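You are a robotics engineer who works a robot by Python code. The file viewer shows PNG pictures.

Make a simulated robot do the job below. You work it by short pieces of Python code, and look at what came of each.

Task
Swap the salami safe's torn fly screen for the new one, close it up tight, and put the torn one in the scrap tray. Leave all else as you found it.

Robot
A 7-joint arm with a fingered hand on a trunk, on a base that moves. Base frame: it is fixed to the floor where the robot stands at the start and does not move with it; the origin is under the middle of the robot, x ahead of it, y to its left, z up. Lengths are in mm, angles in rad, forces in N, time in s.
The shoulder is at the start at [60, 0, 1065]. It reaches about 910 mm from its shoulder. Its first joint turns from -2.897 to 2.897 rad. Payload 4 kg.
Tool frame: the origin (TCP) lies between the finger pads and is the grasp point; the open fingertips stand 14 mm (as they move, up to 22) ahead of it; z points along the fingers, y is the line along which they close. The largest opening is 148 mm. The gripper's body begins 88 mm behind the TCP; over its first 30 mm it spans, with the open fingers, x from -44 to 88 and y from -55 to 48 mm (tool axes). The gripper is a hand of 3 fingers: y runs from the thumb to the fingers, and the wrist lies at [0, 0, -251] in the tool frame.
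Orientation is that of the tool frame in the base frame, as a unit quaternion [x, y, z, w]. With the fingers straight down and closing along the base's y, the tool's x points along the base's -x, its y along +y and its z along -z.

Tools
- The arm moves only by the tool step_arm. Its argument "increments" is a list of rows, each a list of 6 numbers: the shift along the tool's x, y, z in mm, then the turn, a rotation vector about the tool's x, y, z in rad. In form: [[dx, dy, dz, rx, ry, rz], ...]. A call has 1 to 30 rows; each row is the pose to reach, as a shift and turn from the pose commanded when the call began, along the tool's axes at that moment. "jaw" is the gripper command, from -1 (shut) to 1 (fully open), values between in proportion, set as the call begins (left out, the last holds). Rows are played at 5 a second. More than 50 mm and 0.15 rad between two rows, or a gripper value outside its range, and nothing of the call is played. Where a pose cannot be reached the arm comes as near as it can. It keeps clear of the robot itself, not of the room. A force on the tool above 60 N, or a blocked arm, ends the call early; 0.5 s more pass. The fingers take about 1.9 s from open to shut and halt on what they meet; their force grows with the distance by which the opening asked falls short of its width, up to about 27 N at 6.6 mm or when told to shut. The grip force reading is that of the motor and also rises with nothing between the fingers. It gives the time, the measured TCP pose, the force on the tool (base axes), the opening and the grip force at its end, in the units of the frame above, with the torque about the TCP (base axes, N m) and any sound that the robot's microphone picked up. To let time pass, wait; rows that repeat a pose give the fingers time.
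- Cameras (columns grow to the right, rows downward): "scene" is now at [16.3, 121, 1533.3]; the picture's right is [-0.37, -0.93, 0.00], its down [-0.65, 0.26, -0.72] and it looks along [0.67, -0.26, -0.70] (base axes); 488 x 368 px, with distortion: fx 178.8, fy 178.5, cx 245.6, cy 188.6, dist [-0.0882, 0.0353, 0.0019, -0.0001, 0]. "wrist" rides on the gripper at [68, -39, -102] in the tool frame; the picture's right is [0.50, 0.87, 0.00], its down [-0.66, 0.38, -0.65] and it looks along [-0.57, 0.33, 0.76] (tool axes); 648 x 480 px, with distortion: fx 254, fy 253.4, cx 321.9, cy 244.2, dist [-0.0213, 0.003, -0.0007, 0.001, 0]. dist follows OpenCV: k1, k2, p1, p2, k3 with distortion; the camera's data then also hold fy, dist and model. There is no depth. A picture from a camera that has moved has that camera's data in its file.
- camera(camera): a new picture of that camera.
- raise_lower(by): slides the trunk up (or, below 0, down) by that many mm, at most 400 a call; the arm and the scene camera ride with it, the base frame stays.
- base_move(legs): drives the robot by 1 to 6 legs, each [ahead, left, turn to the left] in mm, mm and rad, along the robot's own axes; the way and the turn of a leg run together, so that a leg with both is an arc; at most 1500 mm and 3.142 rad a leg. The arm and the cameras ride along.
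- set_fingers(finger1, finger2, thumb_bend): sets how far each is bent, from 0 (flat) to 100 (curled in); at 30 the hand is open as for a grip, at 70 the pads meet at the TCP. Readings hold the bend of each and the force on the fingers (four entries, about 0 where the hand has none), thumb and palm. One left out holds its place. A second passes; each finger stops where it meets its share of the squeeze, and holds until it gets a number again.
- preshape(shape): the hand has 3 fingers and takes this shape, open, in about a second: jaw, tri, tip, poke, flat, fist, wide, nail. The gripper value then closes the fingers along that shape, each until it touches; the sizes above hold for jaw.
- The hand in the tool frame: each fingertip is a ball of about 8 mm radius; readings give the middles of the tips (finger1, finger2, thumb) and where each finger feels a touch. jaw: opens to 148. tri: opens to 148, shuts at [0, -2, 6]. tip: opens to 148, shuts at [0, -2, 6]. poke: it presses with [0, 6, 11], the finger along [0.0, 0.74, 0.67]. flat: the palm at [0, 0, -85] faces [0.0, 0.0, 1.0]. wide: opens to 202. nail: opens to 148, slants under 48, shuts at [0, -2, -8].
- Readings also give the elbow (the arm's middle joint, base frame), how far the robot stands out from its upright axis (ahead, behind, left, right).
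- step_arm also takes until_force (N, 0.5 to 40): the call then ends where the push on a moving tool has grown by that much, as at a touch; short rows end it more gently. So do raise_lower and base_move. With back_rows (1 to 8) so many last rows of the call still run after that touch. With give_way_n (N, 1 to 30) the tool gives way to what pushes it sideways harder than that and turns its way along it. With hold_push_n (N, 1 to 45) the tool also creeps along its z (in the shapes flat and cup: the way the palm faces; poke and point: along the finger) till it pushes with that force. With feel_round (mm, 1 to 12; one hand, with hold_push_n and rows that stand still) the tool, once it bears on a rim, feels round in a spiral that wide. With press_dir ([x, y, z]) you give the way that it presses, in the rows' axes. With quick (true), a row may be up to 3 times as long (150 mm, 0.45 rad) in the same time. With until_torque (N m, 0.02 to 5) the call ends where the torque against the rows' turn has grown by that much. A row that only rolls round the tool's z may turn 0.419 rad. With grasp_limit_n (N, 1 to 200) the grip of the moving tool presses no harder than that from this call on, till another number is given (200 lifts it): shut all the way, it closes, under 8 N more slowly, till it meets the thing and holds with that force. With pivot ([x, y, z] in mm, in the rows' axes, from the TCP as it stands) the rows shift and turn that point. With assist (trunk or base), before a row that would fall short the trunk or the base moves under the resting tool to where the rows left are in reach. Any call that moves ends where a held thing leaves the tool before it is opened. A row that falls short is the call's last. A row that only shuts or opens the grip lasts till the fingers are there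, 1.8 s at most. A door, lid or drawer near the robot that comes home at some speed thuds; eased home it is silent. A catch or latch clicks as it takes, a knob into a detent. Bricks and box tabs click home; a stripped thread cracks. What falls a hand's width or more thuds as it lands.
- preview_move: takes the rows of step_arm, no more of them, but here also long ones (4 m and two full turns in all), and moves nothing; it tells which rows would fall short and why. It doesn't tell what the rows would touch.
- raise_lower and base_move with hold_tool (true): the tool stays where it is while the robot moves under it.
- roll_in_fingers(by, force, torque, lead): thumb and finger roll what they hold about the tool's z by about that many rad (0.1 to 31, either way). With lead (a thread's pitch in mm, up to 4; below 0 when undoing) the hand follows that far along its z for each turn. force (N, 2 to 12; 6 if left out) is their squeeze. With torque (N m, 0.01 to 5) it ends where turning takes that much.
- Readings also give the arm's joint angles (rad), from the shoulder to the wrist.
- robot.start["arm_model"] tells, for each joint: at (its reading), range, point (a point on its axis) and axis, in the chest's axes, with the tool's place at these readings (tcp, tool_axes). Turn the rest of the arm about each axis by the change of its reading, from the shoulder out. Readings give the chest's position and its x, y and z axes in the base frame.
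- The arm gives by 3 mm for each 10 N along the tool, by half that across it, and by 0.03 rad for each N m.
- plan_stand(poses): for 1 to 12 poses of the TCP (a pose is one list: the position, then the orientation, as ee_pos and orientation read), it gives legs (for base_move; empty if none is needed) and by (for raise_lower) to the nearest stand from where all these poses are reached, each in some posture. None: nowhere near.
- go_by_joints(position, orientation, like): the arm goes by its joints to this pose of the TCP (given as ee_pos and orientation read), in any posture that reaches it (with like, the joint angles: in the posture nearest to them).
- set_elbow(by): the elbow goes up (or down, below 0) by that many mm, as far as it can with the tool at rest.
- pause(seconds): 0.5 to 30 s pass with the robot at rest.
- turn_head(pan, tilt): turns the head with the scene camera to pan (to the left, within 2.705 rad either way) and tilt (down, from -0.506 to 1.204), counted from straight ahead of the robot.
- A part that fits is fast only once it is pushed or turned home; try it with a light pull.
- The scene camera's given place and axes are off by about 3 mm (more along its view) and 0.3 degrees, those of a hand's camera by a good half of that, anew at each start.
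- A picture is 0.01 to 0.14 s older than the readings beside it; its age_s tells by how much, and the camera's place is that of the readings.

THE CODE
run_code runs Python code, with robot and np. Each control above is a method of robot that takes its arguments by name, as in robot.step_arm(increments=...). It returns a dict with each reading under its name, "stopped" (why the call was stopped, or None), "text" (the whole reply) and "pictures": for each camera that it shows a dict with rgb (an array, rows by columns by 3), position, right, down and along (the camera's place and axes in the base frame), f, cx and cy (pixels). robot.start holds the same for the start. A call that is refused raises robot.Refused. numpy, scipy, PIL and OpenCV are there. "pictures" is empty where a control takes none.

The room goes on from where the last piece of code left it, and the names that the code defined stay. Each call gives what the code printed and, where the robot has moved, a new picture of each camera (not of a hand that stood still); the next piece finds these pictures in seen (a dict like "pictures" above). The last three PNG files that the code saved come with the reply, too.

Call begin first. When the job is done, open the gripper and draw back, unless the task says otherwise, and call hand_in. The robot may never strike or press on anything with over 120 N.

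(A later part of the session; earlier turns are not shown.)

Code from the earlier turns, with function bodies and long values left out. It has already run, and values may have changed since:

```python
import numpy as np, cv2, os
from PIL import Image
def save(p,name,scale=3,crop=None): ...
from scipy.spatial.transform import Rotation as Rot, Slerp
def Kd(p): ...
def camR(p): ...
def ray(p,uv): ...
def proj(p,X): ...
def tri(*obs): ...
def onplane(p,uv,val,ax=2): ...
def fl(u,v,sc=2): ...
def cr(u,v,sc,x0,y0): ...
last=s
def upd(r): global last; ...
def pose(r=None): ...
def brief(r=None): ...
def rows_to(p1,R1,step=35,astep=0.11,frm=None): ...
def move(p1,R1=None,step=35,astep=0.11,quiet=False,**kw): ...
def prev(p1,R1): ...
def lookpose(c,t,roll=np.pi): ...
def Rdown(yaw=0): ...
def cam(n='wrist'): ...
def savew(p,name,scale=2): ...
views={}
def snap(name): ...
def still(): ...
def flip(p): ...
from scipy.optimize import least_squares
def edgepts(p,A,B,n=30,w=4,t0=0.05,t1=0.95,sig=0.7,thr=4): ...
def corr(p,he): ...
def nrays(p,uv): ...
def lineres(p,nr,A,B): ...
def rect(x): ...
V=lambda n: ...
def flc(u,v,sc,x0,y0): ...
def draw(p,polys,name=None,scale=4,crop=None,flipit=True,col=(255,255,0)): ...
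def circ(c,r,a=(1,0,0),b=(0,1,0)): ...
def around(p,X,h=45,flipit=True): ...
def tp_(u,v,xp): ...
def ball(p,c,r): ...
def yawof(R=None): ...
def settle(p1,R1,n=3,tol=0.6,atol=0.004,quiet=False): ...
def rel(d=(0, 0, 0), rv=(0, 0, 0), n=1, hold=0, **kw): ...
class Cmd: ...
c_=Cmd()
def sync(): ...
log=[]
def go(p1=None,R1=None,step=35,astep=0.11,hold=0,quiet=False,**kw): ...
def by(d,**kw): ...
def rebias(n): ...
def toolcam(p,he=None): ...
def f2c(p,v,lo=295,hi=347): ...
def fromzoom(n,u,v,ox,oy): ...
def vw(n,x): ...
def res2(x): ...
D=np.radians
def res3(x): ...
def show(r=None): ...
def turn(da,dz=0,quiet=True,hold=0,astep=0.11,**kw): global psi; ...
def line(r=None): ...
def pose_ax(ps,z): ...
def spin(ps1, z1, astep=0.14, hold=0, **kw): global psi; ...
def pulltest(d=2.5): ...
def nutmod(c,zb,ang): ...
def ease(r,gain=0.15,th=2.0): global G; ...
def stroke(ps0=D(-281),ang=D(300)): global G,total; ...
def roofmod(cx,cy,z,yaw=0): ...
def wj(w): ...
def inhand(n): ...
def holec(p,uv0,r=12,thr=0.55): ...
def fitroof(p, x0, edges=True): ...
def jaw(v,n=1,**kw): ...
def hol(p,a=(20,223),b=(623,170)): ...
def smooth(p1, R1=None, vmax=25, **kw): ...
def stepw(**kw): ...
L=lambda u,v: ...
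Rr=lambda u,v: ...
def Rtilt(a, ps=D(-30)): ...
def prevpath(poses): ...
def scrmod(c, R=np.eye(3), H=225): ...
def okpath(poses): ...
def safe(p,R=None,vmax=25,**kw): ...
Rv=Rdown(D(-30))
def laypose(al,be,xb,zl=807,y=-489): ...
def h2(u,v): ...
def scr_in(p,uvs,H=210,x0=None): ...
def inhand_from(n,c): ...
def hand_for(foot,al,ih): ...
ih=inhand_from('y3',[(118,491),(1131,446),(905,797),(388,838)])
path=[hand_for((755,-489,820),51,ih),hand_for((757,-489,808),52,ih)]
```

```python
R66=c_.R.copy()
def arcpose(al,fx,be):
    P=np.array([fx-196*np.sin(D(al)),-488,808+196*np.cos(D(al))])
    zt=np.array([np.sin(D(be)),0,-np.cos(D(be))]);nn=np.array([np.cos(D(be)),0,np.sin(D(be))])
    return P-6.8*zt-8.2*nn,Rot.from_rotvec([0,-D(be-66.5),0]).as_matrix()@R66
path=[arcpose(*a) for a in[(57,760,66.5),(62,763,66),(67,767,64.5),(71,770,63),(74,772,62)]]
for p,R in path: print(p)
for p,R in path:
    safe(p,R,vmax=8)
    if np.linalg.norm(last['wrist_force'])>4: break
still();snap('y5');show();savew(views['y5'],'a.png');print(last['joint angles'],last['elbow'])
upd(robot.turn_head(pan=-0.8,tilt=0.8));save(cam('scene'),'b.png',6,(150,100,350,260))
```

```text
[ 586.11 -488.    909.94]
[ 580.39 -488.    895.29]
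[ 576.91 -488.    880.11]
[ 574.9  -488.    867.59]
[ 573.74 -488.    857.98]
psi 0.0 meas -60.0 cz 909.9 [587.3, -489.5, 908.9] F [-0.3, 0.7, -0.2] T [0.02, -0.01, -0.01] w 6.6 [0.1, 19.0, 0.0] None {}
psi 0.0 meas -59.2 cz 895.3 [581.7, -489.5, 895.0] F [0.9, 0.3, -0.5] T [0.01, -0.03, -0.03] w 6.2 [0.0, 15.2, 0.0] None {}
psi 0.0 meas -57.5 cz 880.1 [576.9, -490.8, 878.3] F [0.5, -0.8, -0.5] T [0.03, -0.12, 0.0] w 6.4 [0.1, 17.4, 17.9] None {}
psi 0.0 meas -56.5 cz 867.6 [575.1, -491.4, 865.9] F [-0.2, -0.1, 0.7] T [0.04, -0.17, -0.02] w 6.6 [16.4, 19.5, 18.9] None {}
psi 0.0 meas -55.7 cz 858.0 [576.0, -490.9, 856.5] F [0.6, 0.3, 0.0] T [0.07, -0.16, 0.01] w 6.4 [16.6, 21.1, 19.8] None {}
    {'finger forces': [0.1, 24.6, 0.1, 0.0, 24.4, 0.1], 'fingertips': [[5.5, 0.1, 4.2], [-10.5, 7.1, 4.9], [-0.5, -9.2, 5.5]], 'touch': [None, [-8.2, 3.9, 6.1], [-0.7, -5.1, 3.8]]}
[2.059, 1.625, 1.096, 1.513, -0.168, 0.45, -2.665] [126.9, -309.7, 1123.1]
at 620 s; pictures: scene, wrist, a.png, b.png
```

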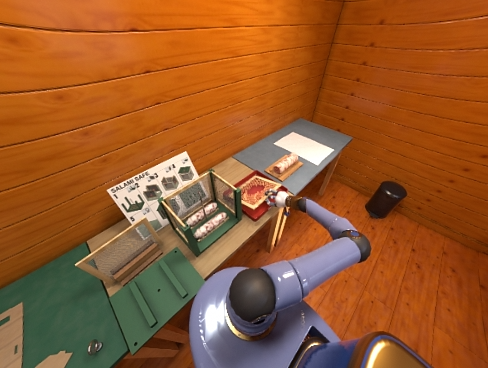

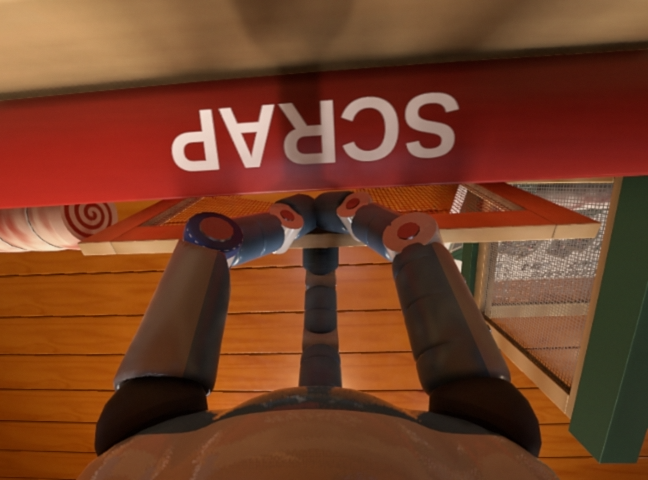

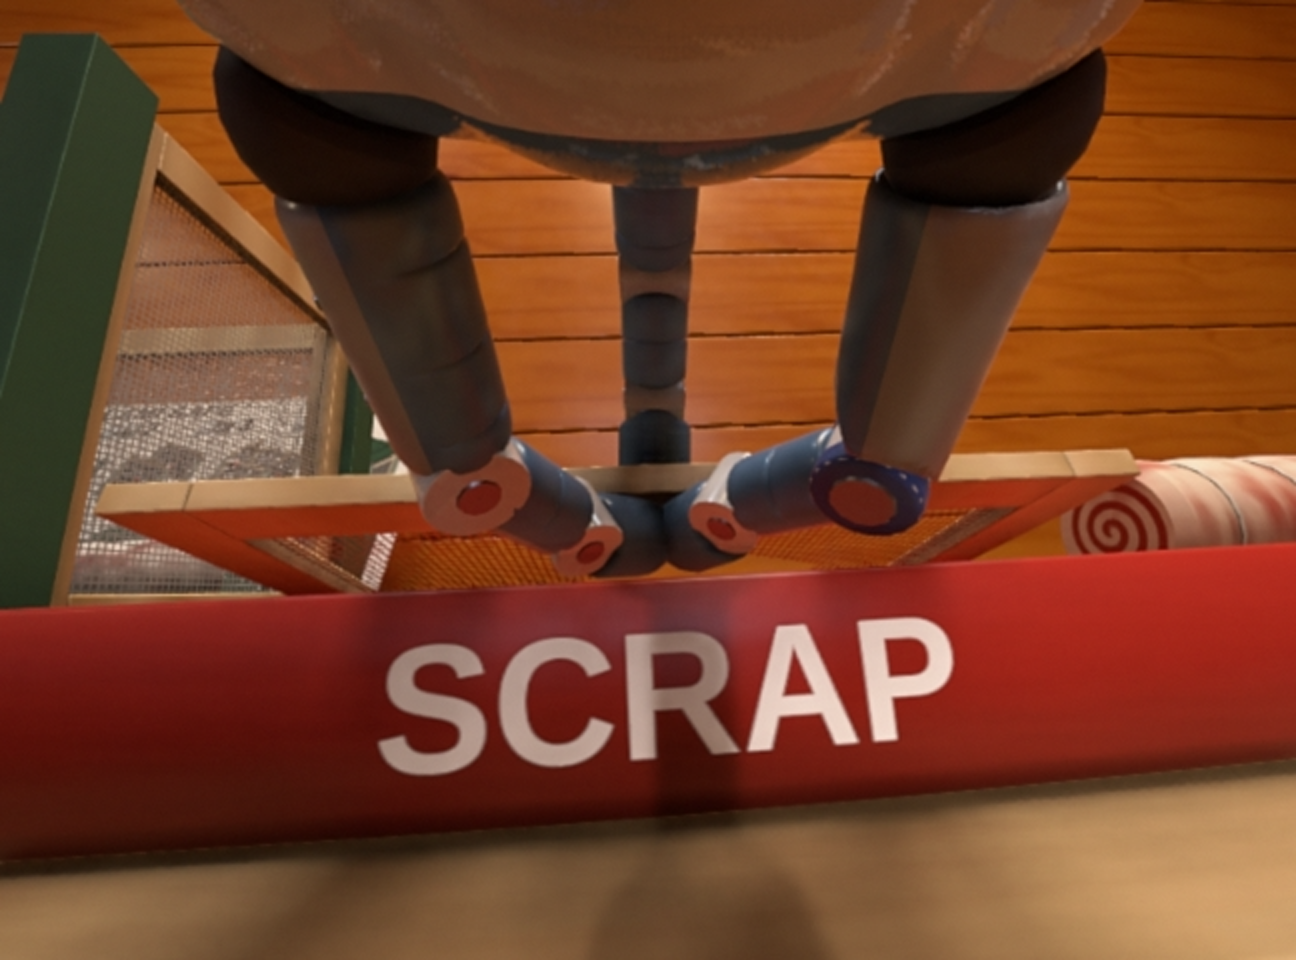

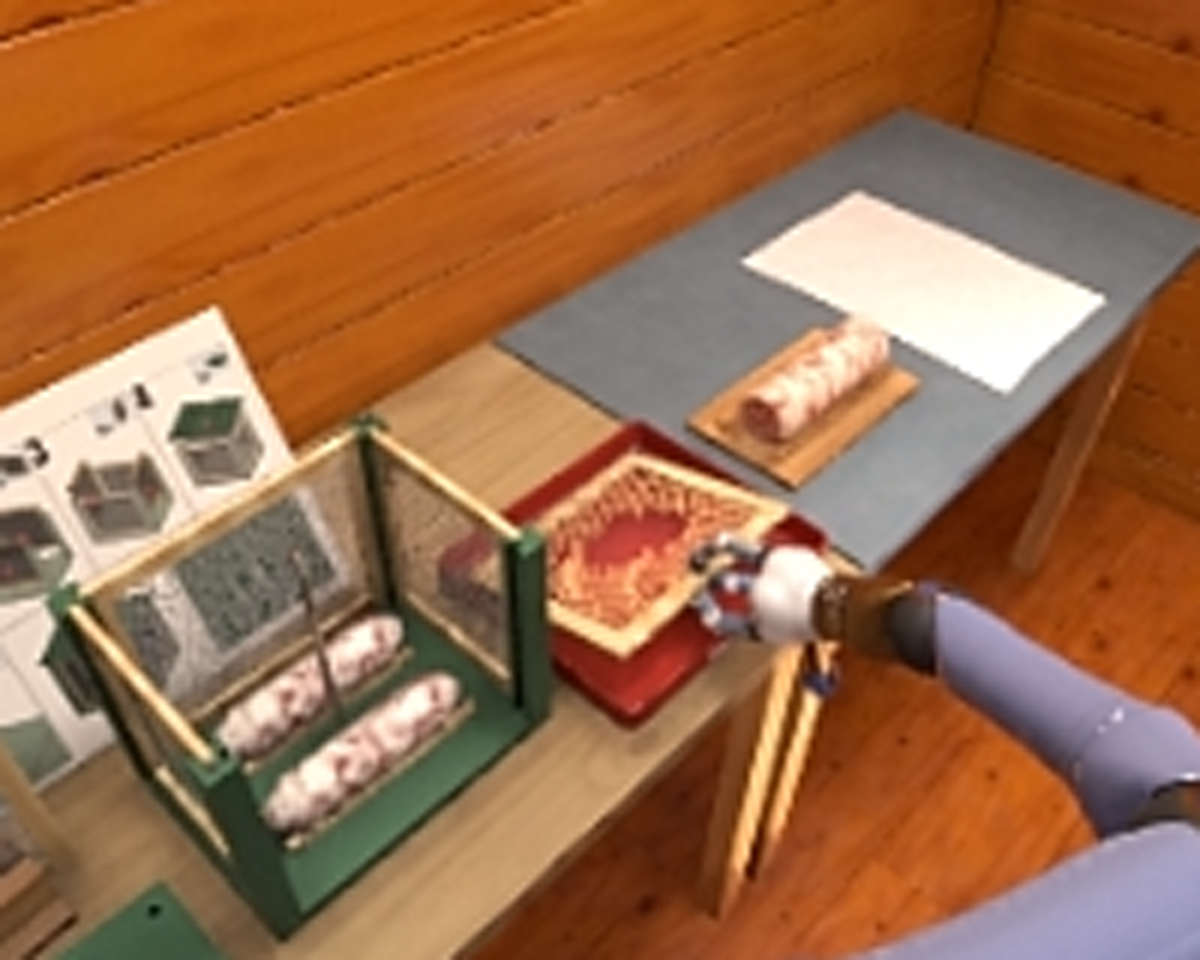

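```python
go(c_.p+[0,0,3],jaw=wj(22),hold=2,quiet=True);line();show()
go(c_.p+[-32,0,8],step=40,hold=2,quiet=True);line();show()
print([l for l in last['text'].split('\n') if 'sound' in l.lower() or 'thud' in l.lower()])
save(cam('scene'),'b.png',6,(150,100,350,260))
```

```text
psi 0.0 meas -55.1 cz 861.0 [576.4, -490.7, 859.0] F [-0.1, 0.1, -0.3] T [0.0, 0.0, -0.01] w 25.4 [0.4, 0.0, 0.1] None {}
    {'finger forces': [0.4, 0.0, 0.1, 0.0, 0.1, 0.0], 'fingertips': [[17.5, 7.9, 5.5], [-18.8, 10.9, 5.6], [-0.1, -19.3, 5.3]], 'touch': [[10.8, 12.3, 3.4], None, None]}
psi 0.0 meas -55.3 cz 869.0 [543.0, -490.2, 869.1] F [0.4, 0.0, -1.0] T [-0.01, -0.01, -0.02] w 22.1 [0.0, 0.0, 0.0] None {}
    {'finger forces': [0.0, 0.0, 0.1, 0.1, 0.0, 0.0], 'fingertips': [[17.2, 9.7, 5.7], [-16.1, 10.3, 5.7], [-0.2, -19.4, 6.4]]}
[]
at 622 s; pictures: scene, wrist, b.png
```

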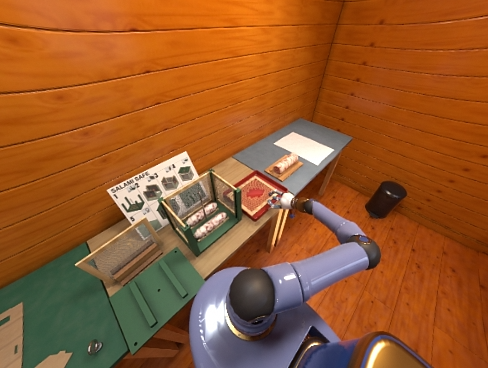

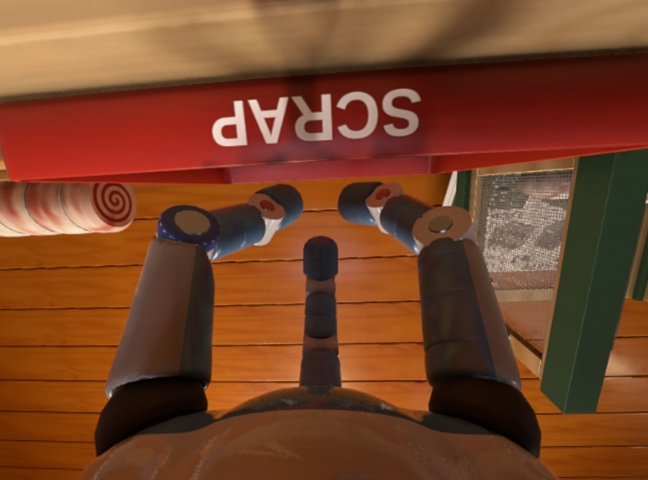

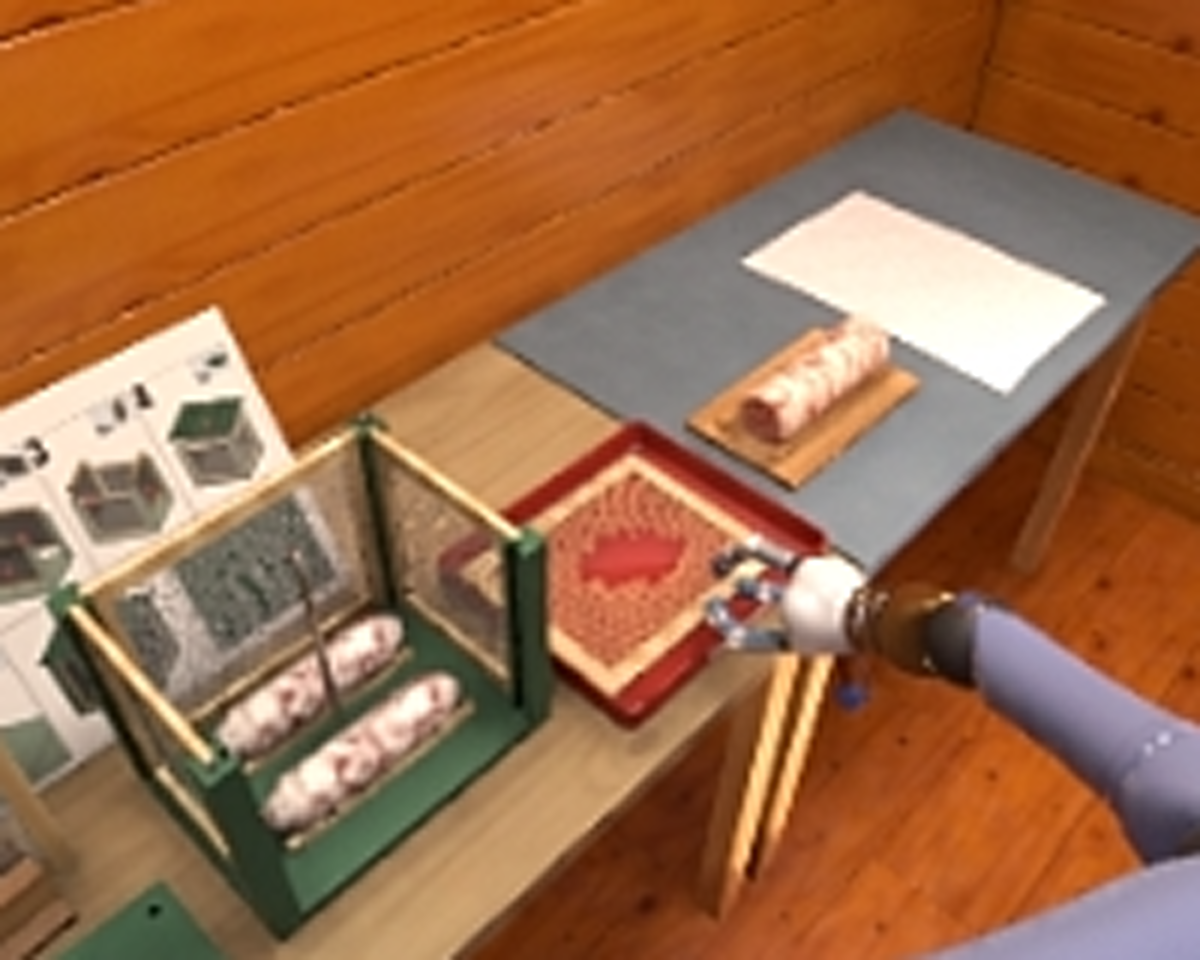

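```python
safe([550,-488,950],c_.R)
safe([560,-488,1060],Rtilt(D(25)))
safe([540,-480,1100],Rv);upd(robot.preshape(shape='wide'));snap('tr3');savew(views['tr3'],'a.png')
safe([560,-300,1190],Rv)
safe([640,205,1160],Rv,vmax=35);print(last['joint angles'],last['elbow'])
upd(robot.turn_head(pan=-0.1,tilt=0.7))
snap('ns1');savew(views['ns1'],'b.png')
```

```text
psi 0.0 meas -55.2 cz 950.0 [549.7, -489.4, 949.6] F [0.0, 0.3, -0.1] T [0.02, -0.01, 0.04] w 22.0 [0.0, 0.0, 0.0] None {}
psi 0.0 meas -32.8 cz 1060.0 [560.5, -488.6, 1059.0] F [0.0, 0.3, 0.5] T [0.01, 0.01, -0.02] w 22.0 [0.1, 0.0, 0.0] None {}
psi 0.0 meas -30.3 cz 1100.0 [541.6, -480.9, 1098.3] F [-1.1, 0.5, -0.4] T [-0.01, 0.0, 0.01] w 22.0 [0.0, 0.1, 0.1] None {}
psi 0.0 meas -30.0 cz 1190.0 [561.3, -304.5, 1188.1] F [0.3, 0.8, 0.7] T [0.04, -0.01, 0.01] w 200.5 [0.0, 0.0, 0.0] None {}
psi 0.0 meas -30.0 cz 1160.0 [641.6, 203.1, 1160.2] F [-0.8, 0.3, 0.0] T [0.01, -0.02, -0.02] w 200.5 [0.1, 0.0, 0.0] None {}
[0.342, 0.429, 1.1, 1.627, -0.393, 1.33, -0.23] [413.0, -19.8, 1455.3]
at 639 s; pictures: scene, wrist, a.png, b.png
```

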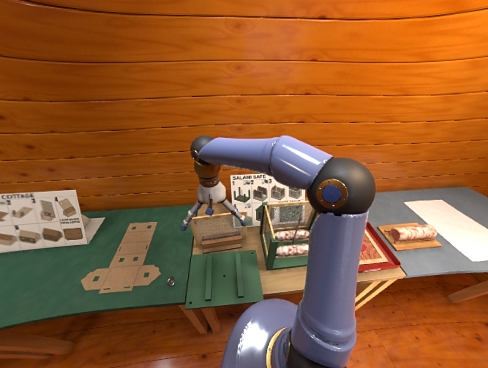

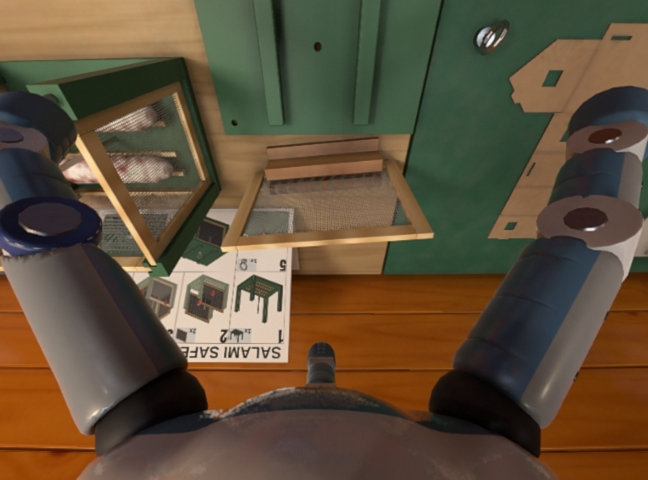

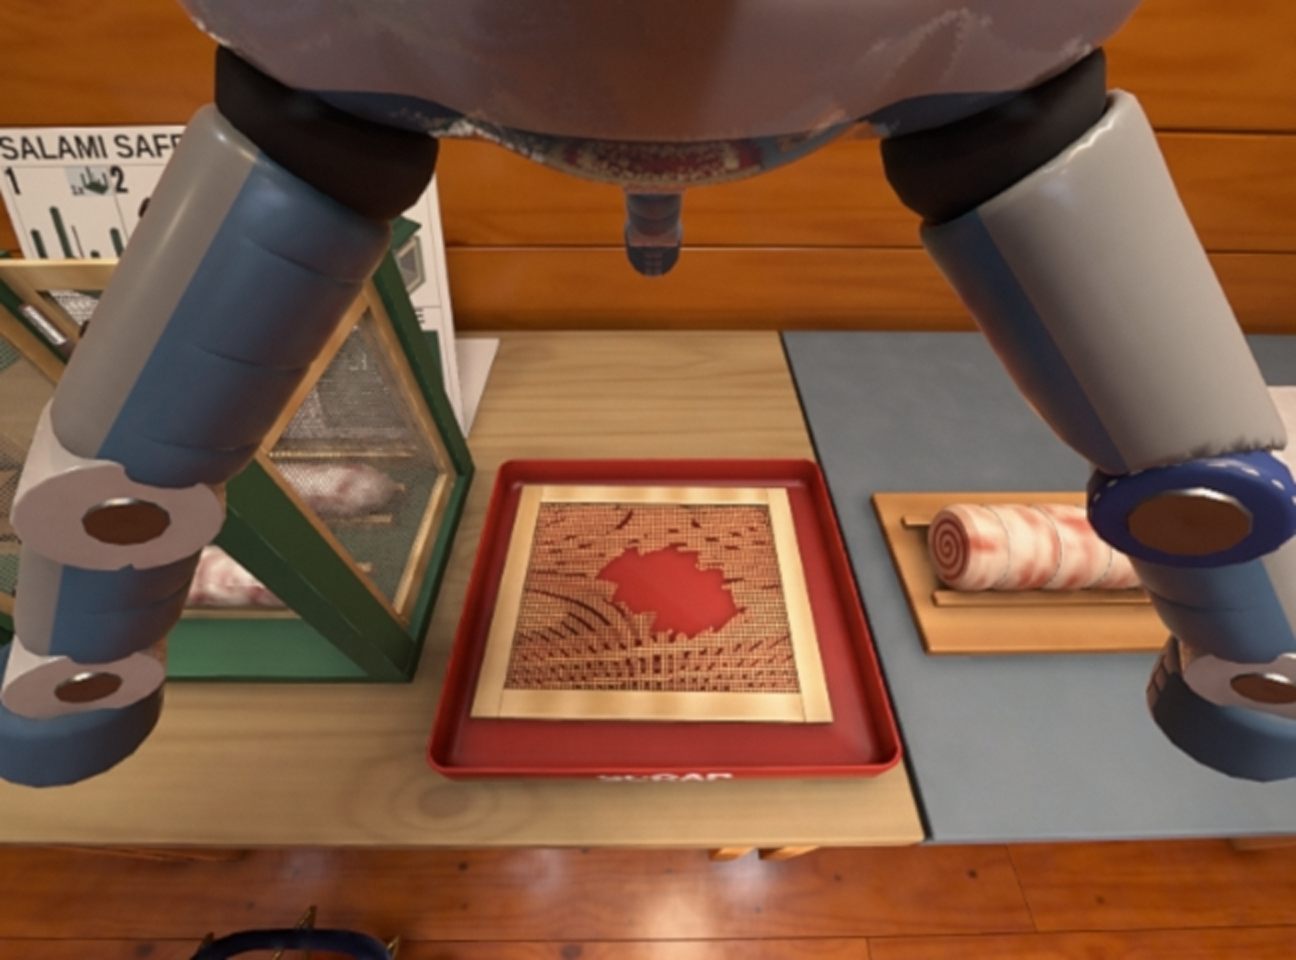

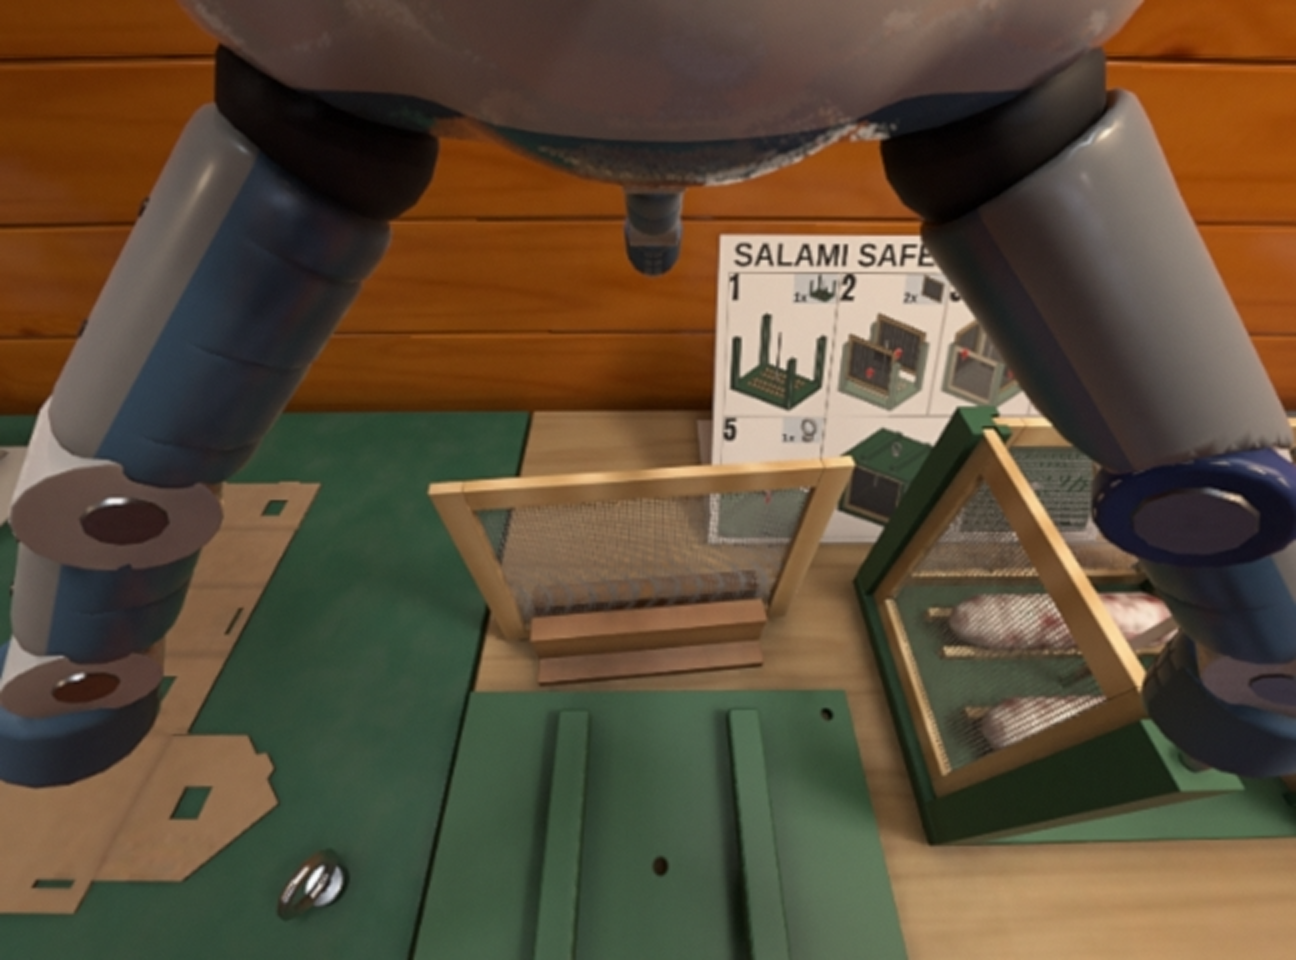

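```python
c4=[onplane(V('tr3'),fl(*uv),812) for uv in[(471,718),(833,722),(787,489),(524,486)]]
print([np.linalg.norm(c4[i]-c4[(i+1)%4]).round(1) for i in range(4)])
safe([765,205,1090],Rv);snap('ns2');savew(views['ns2'],'a.png')
```

```text
[np.float64(259.2), np.float64(214.7), np.float64(260.6), np.float64(215.4)]
psi 0.0 meas -30.0 cz 1090.0 [767.4, 202.4, 1087.7] F [0.5, -0.5, -0.2] T [0.01, 0.03, 0.0] w 200.5 [0.0, 0.0, 0.1] None {}
at 641 s; pictures: scene, wrist, a.png
```

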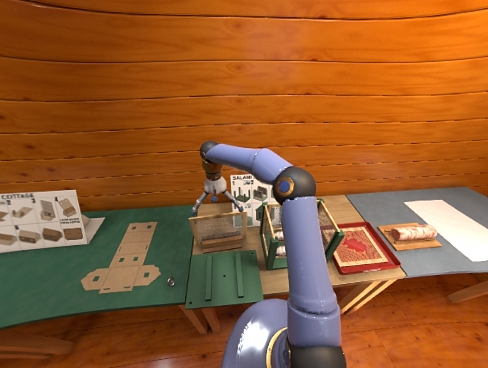

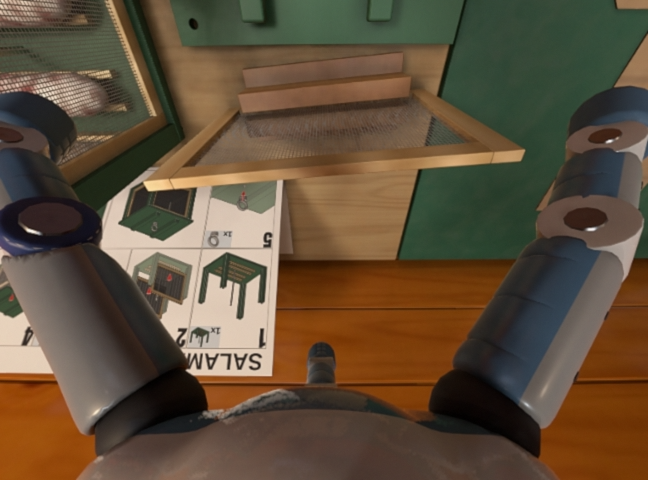

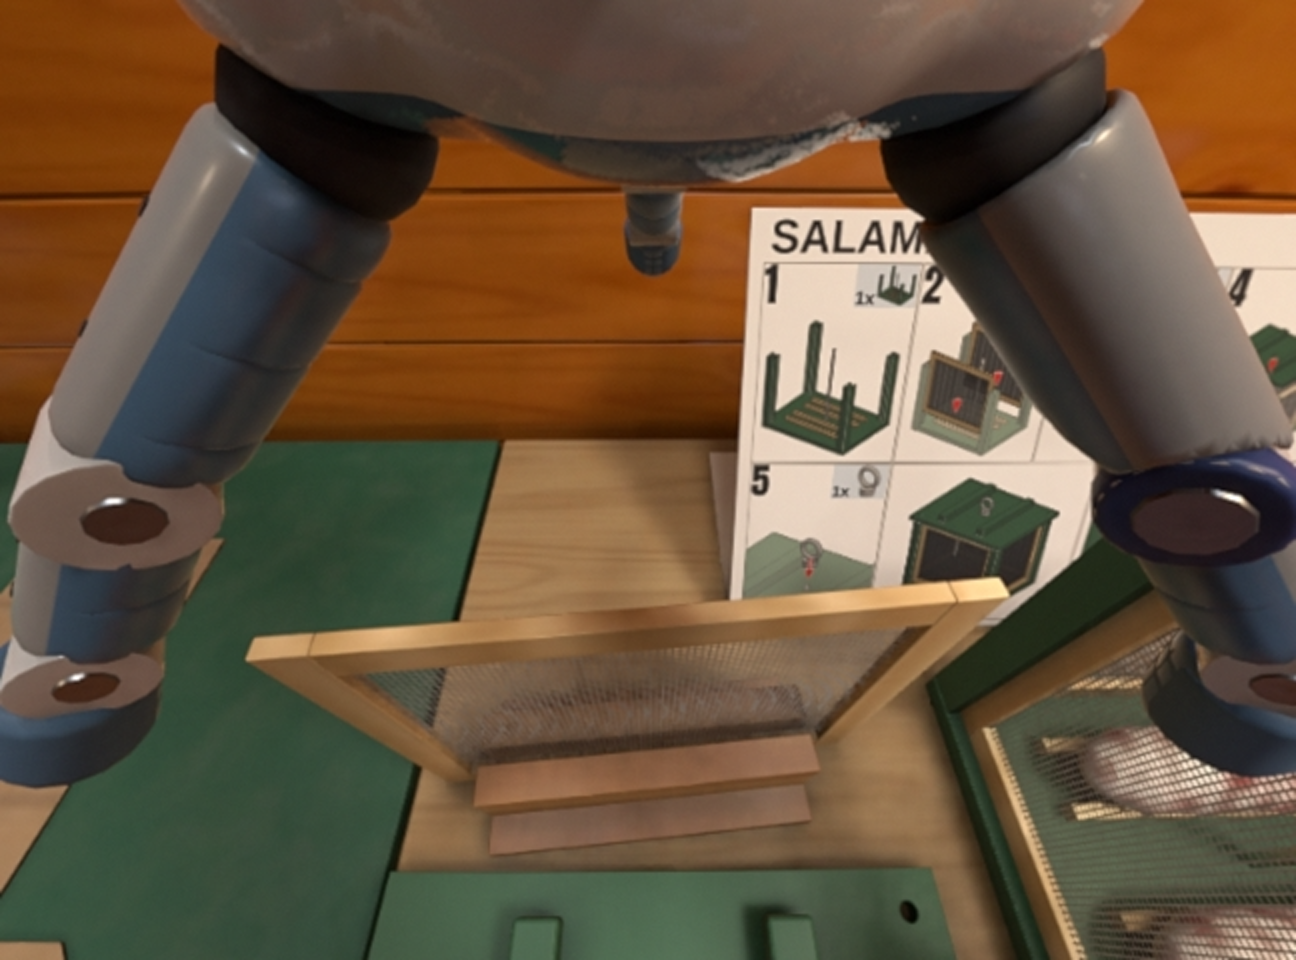

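```python
H=215
A,B=V('ns1'),V('ns2')
TL=tri((A,fl(429,494)),(B,fl(247,660)));TR=tri((A,fl(854,467)),(B,fl(1009,597)));print(TL,TR,np.linalg.norm(TL[0]-TR[0]))
M4=np.array([(-4,130,0),(-4,-130,0),(-4,-130,-H),(-4,130,-H)],float)
ob=[(A,0,fl(429,494)),(A,1,fl(854,467)),(A,2,fl(784,621)),(A,3,fl(505,640)),(B,0,fl(247,660)),(B,1,fl(1009,597)),(B,2,fl(829,744)),(B,3,fl(451,783))]
def f(x): return np.concatenate([proj(p,Rot.from_rotvec(x[3:]).apply(M4[i])+x[:3])[0]-uv for p,i,uv in ob])
o=least_squares(f,np.r_[770,205,1020,0,0,0]);print(o.x[:3],np.degrees(o.x[3:]),o.fun)
NS=o.x.copy();Rs=Rot.from_rotvec(NS[3:]).as_matrix();print('foot',NS[:3]+Rs@[0,0,-H])
def scrmod(c,R=np.eye(3)):
    f=lambda P:np.array(P,float)@R.T+c
    return [f([(-4,130,0),(-4,-130,0),(4,-130,0),(4,130,0),(-4,130,0)]),f([(-4,130,0),(-4,130,-H),(-4,-130,-H),(-4,-130,0)]),f([(-4,110,-20),(-4,110,20-H),(-4,-110,20-H),(-4,-110,-20),(-4,110,-20)])]
draw(B,scrmod(NS[:3],Rs),'a.png',3,(100,270,530,450))
print('stand top',tri((A,fl(531,641)),(B,fl(474,806))),tri((A,fl(766,622)),(B,fl(818,770))))
```

```text
(array([ 748.89,  333.77, 1027.49]), array([1.13, 1.13])) (array([ 772.4 ,   73.77, 1023.12]), array([0.47, 0.47])) 261.10280067210255
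[ 764.32  204.89 1025.84] [0.64 0.29 4.91] [ 0.85  0.81  0.24  0.37  0.77  2.25  0.89  0.45 -1.41 -0.67  0.72 -0.85 -3.6  -0.14  2.58 -0.14]
foot [763.12 207.25 810.85]
stand top (array([730.47, 302.48, 852.08]), array([1.2, 1.2])) (array([749.03, 102.8 , 844.74]), array([0.5, 0.5]))
at 641 s; pictures: a.png
```

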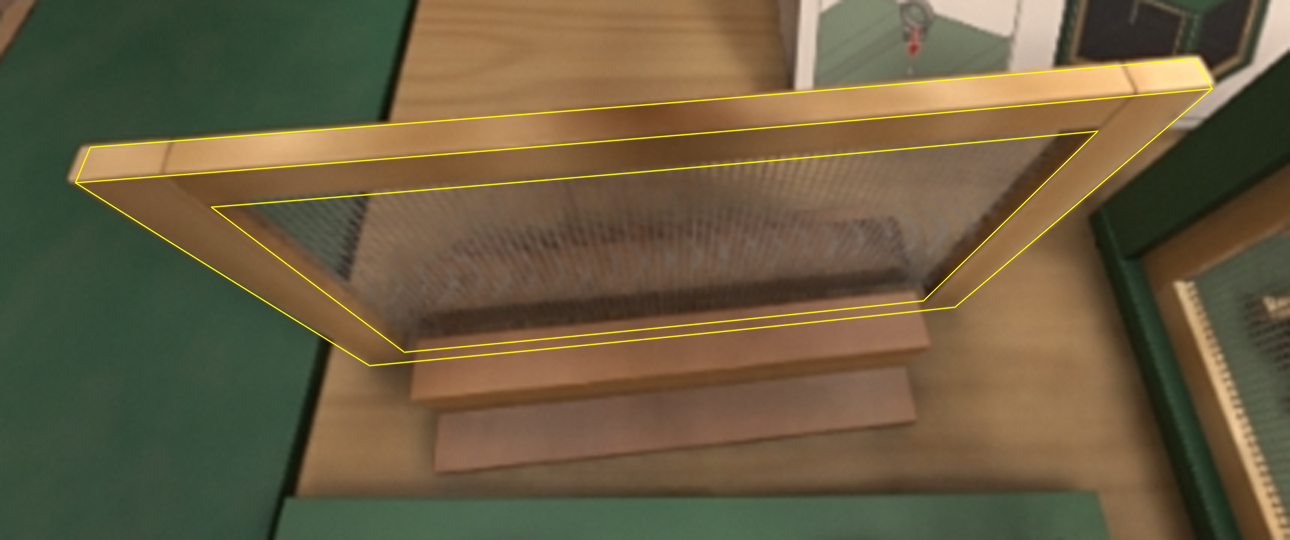

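```python
upd(robot.preshape(shape='jaw'));jaw(wj(60),2)
Rn=Rdown(D(-30+4.9));log.clear()
go([760,204.5,1090],Rn,quiet=True)
for k in range(4): by([0,0,-10],quiet=True)
rebias(5);go([760,204.5,1045],Rn,hold=1);snap('ns3')
draw(V('ns3'),scrmod(NS[:3],Rs),'a.png',2)
```

```text
bias [ 1.96 -1.26 -1.78] [-0.03 -0.02 -0.31]
t 647.4 pos [ 760.9  204.7 1046.4] z [ 0.  0. -1.] y [0.42 0.91 0.  ] F [0.5, 0.6, -0.4] T [0.0, 0.02, 0.0] w 58.9 g 0.1 stop None
at 647 s; pictures: scene, wrist, a.png
```

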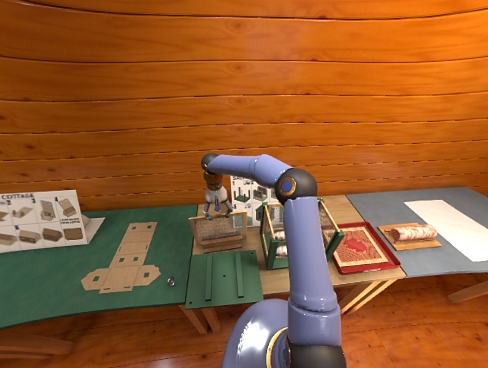

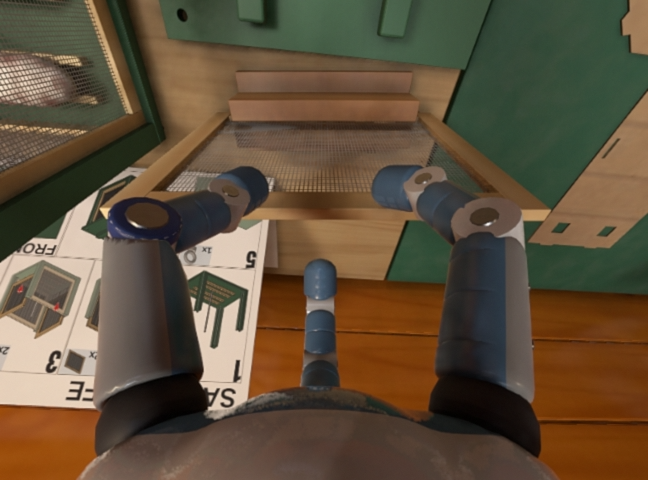

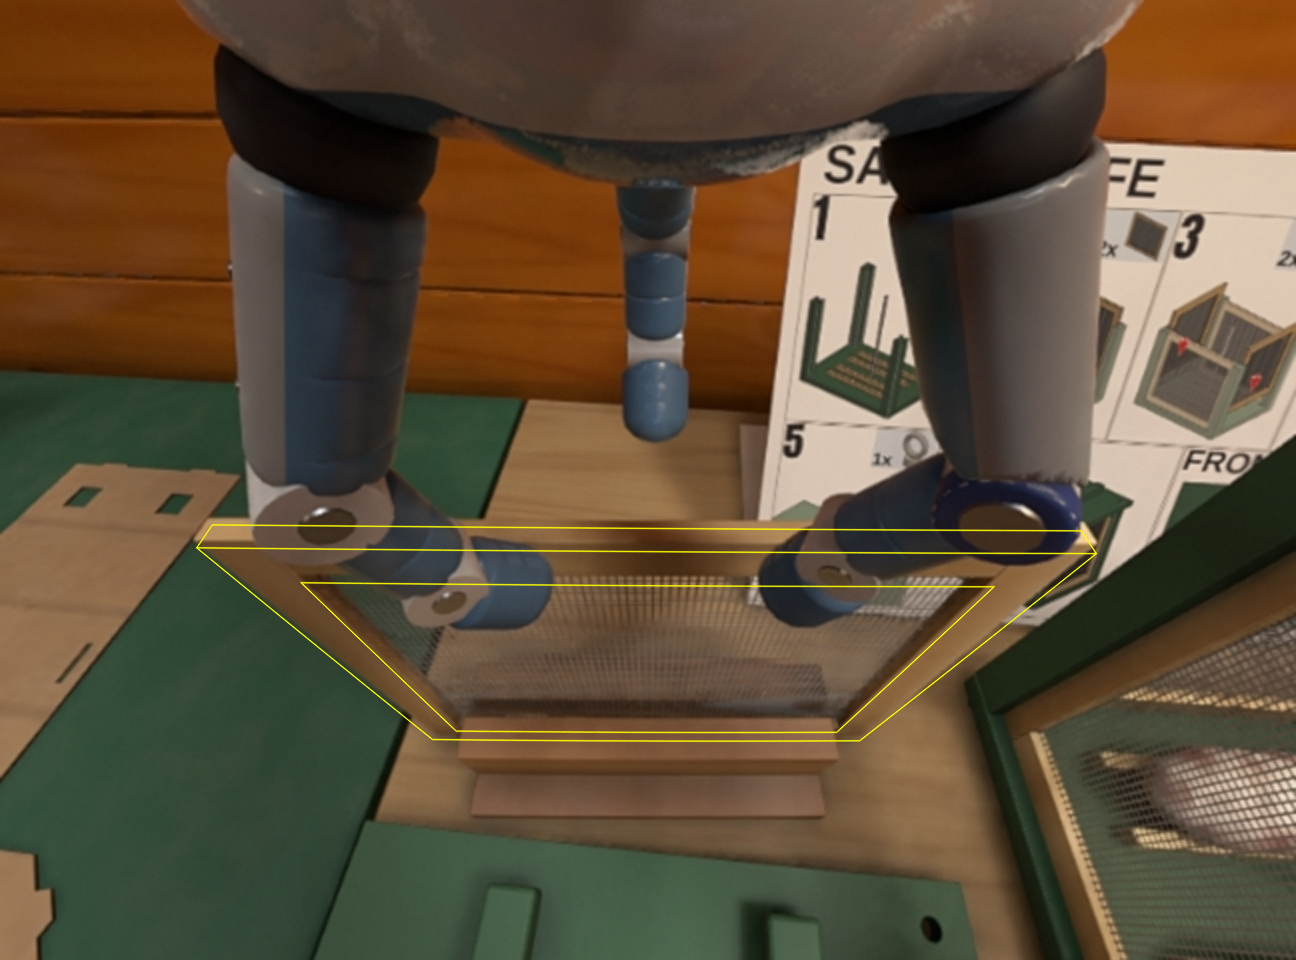

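```python
go([760,204.5,1020.5],step=6,hold=1,quiet=True);line()
jaw(-1,3,grasp_limit_n=6);still();line();show()
F=np.array(last['wrist_force']);by([F[0]*0.3,F[1]*0.2,0],quiet=True)
jaw(-1,2,grasp_limit_n=20);still();line();show();snap('ns4')
F=np.array(last['wrist_force']);by([F[0]*0.25,F[1]*0.2,0],quiet=True)
for dz in [4,8,15,20,25]:
    r=by([0,0,dz],step=6,quiet=True,hold=1);line()
    F=np.array(r['wrist_force'])
    if r['stopped'] or np.linalg.norm(F)>5: break
    if np.linalg.norm(F[:2])>1.3: by(np.r_[F[:2]*0.25,0],quiet=True)
show();snap('ns5');savew(views['ns5'],'a.png')
```

```text
psi 0.0 meas -25.0 cz 1020.5 [760.7, 203.4, 1020.9] F [0.0, -0.7, -0.1] T [0.0, 0.0, 0.02] w 58.9 [0.0, 0.0, 0.0] None {}
psi 0.0 meas -25.0 cz 1020.5 [760.8, 203.4, 1020.7] F [-0.5, 0.9, 0.0] T [0.0, 0.03, 0.04] w 2.2 [0.0, 4.7, 0.1] None {}
    {'finger forces': [0.0, 4.7, 0.0, 0.0, 0.1, 0.0], 'fingertips': [[7.2, 5.1, 6.0], [-15.1, 9.2, 5.1], [0.2, -3.1, 6.3]], 'touch': [None, [-9.7, 6.0, 4.9], None]}
psi 0.0 meas -25.0 cz 1020.5 [760.8, 203.4, 1020.7] F [0.1, 0.7, 0.3] T [-0.03, 0.02, -0.03] w 1.4 [0.1, 17.1, 0.0] None {}
    {'finger forces': [0.1, 17.1, 0.1, 0.1, 0.0, 0.0], 'fingertips': [[5.7, 5.6, 4.4], [-14.1, 8.8, 5.2], [0.7, -3.3, 6.7]], 'touch': [None, [-9.7, 6.8, 4.4], None]}
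psi 0.0 meas -25.0 cz 1024.5 [760.2, 204.0, 1025.5] F [0.0, 0.7, -1.6] T [-0.02, -0.02, 0.0] w 1.4 [0.1, 17.0, 0.0] None {}
psi 0.0 meas -25.0 cz 1032.5 [760.2, 202.6, 1032.8] F [0.3, 0.1, -1.3] T [-0.06, 0.02, -0.01] w 1.4 [0.0, 17.0, 0.0] None {}
psi 0.0 meas -25.0 cz 1047.5 [758.6, 202.7, 1048.3] F [-0.5, 0.7, -1.4] T [-0.03, 0.03, -0.02] w 1.4 [0.1, 17.1, 0.0] None {}
psi 0.0 meas -25.0 cz 1067.5 [760.8, 204.6, 1067.8] F [0.2, -0.5, -1.1] T [-0.01, -0.02, 0.0] w 1.4 [0.1, 17.2, 0.0] None {}
psi 0.0 meas -25.0 cz 1092.5 [759.2, 203.3, 1093.9] F [-0.7, 0.8, -0.2] T [0.04, -0.01, 0.02] w 1.4 [0.1, 17.2, 0.0] None {}
    {'finger forces': [0.1, 17.2, 0.1, 0.0, 0.0, 0.1], 'fingertips': [[4.9, 4.9, 5.3], [-14.1, 8.8, 5.2], [0.7, -3.3, 6.7]], 'touch': [None, [-10.1, 7.0, 5.2], None]}
at 659 s; pictures: scene, wrist, a.png
```

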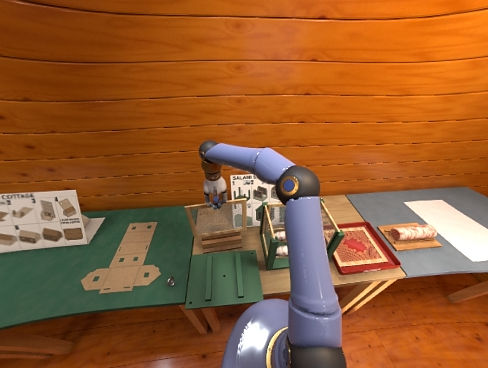

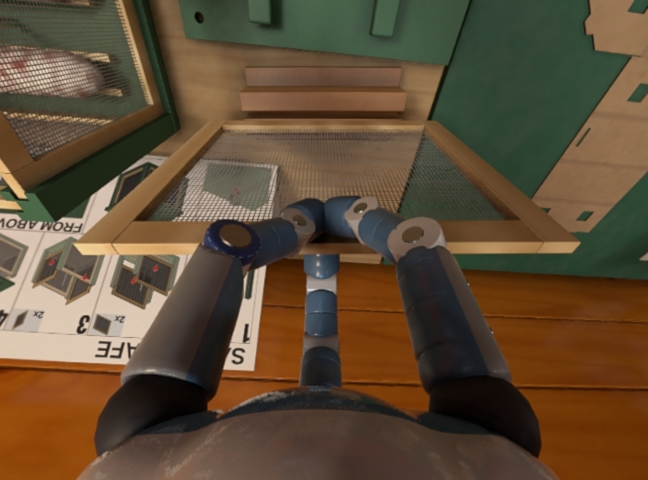

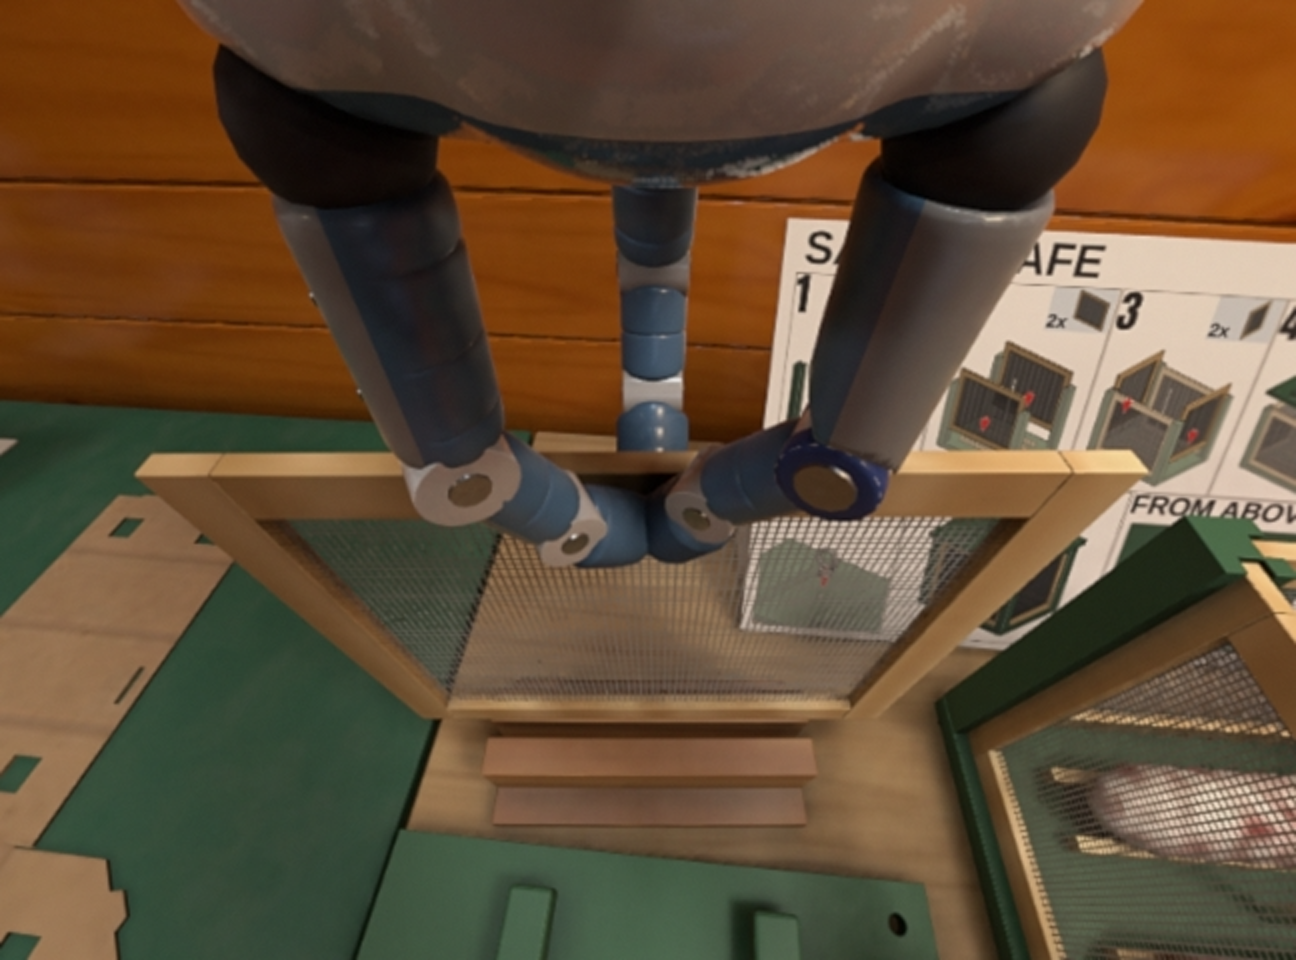

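```python
safe([660,200,1200],Rv);safe([601,170,1282],Rv);log.clear()
safe([601,-151,1282],Rv,vmax=22)
for k in range(3): by([0,0,-3],quiet=True)
rebias(4);go([601,-151,1270],Rv,hold=2);p=snap('i0');savew(p,'a.png');print(last['joint angles'])
def corners_zoom(p): return np.hstack([draw(p,[],None,8,(170,325,260,375)),draw(p,[],None,8,(390,325,480,375))])
Image.fromarray(np.vstack([corners_zoom(views['x3']),corners_zoom(p)])).save('b.png')
```

```text
psi 0.0 meas -29.7 cz 1200.0 [659.0, 198.6, 1198.4] F [-0.5, -0.7, -0.4] T [0.01, 0.03, -0.01] w 1.4 [0.0, 17.3, 0.0] None {}
psi 0.0 meas -29.8 cz 1282.0 [600.0, 166.9, 1282.0] F [0.9, -0.8, -0.8] T [-0.01, 0.0, 0.02] w 1.4 [0.0, 17.3, 0.0] None {}
psi 0.0 meas -29.8 cz 1282.0 [602.4, -154.4, 1283.3] F [0.4, 0.8, -0.8] T [0.0, 0.01, 0.02] w 1.4 [0.0, 17.3, 0.0] None {}
bias [ 1.77 -2.5   0.27] [0.04 0.14 0.2 ]
t 670.1 pos [ 601.7 -151.  1269.4] z [ 0.  0. -1.] y [0.5  0.87 0.  ] F [0.2, 0.9, -1.4] T [0.0, 0.01, -0.03] w 1.4 g 20.0 stop None
[1.049, 0.065, 0.682, 1.545, -0.04, 1.541, -1.419]
at 670 s; pictures: scene, wrist, a.png, b.png
```

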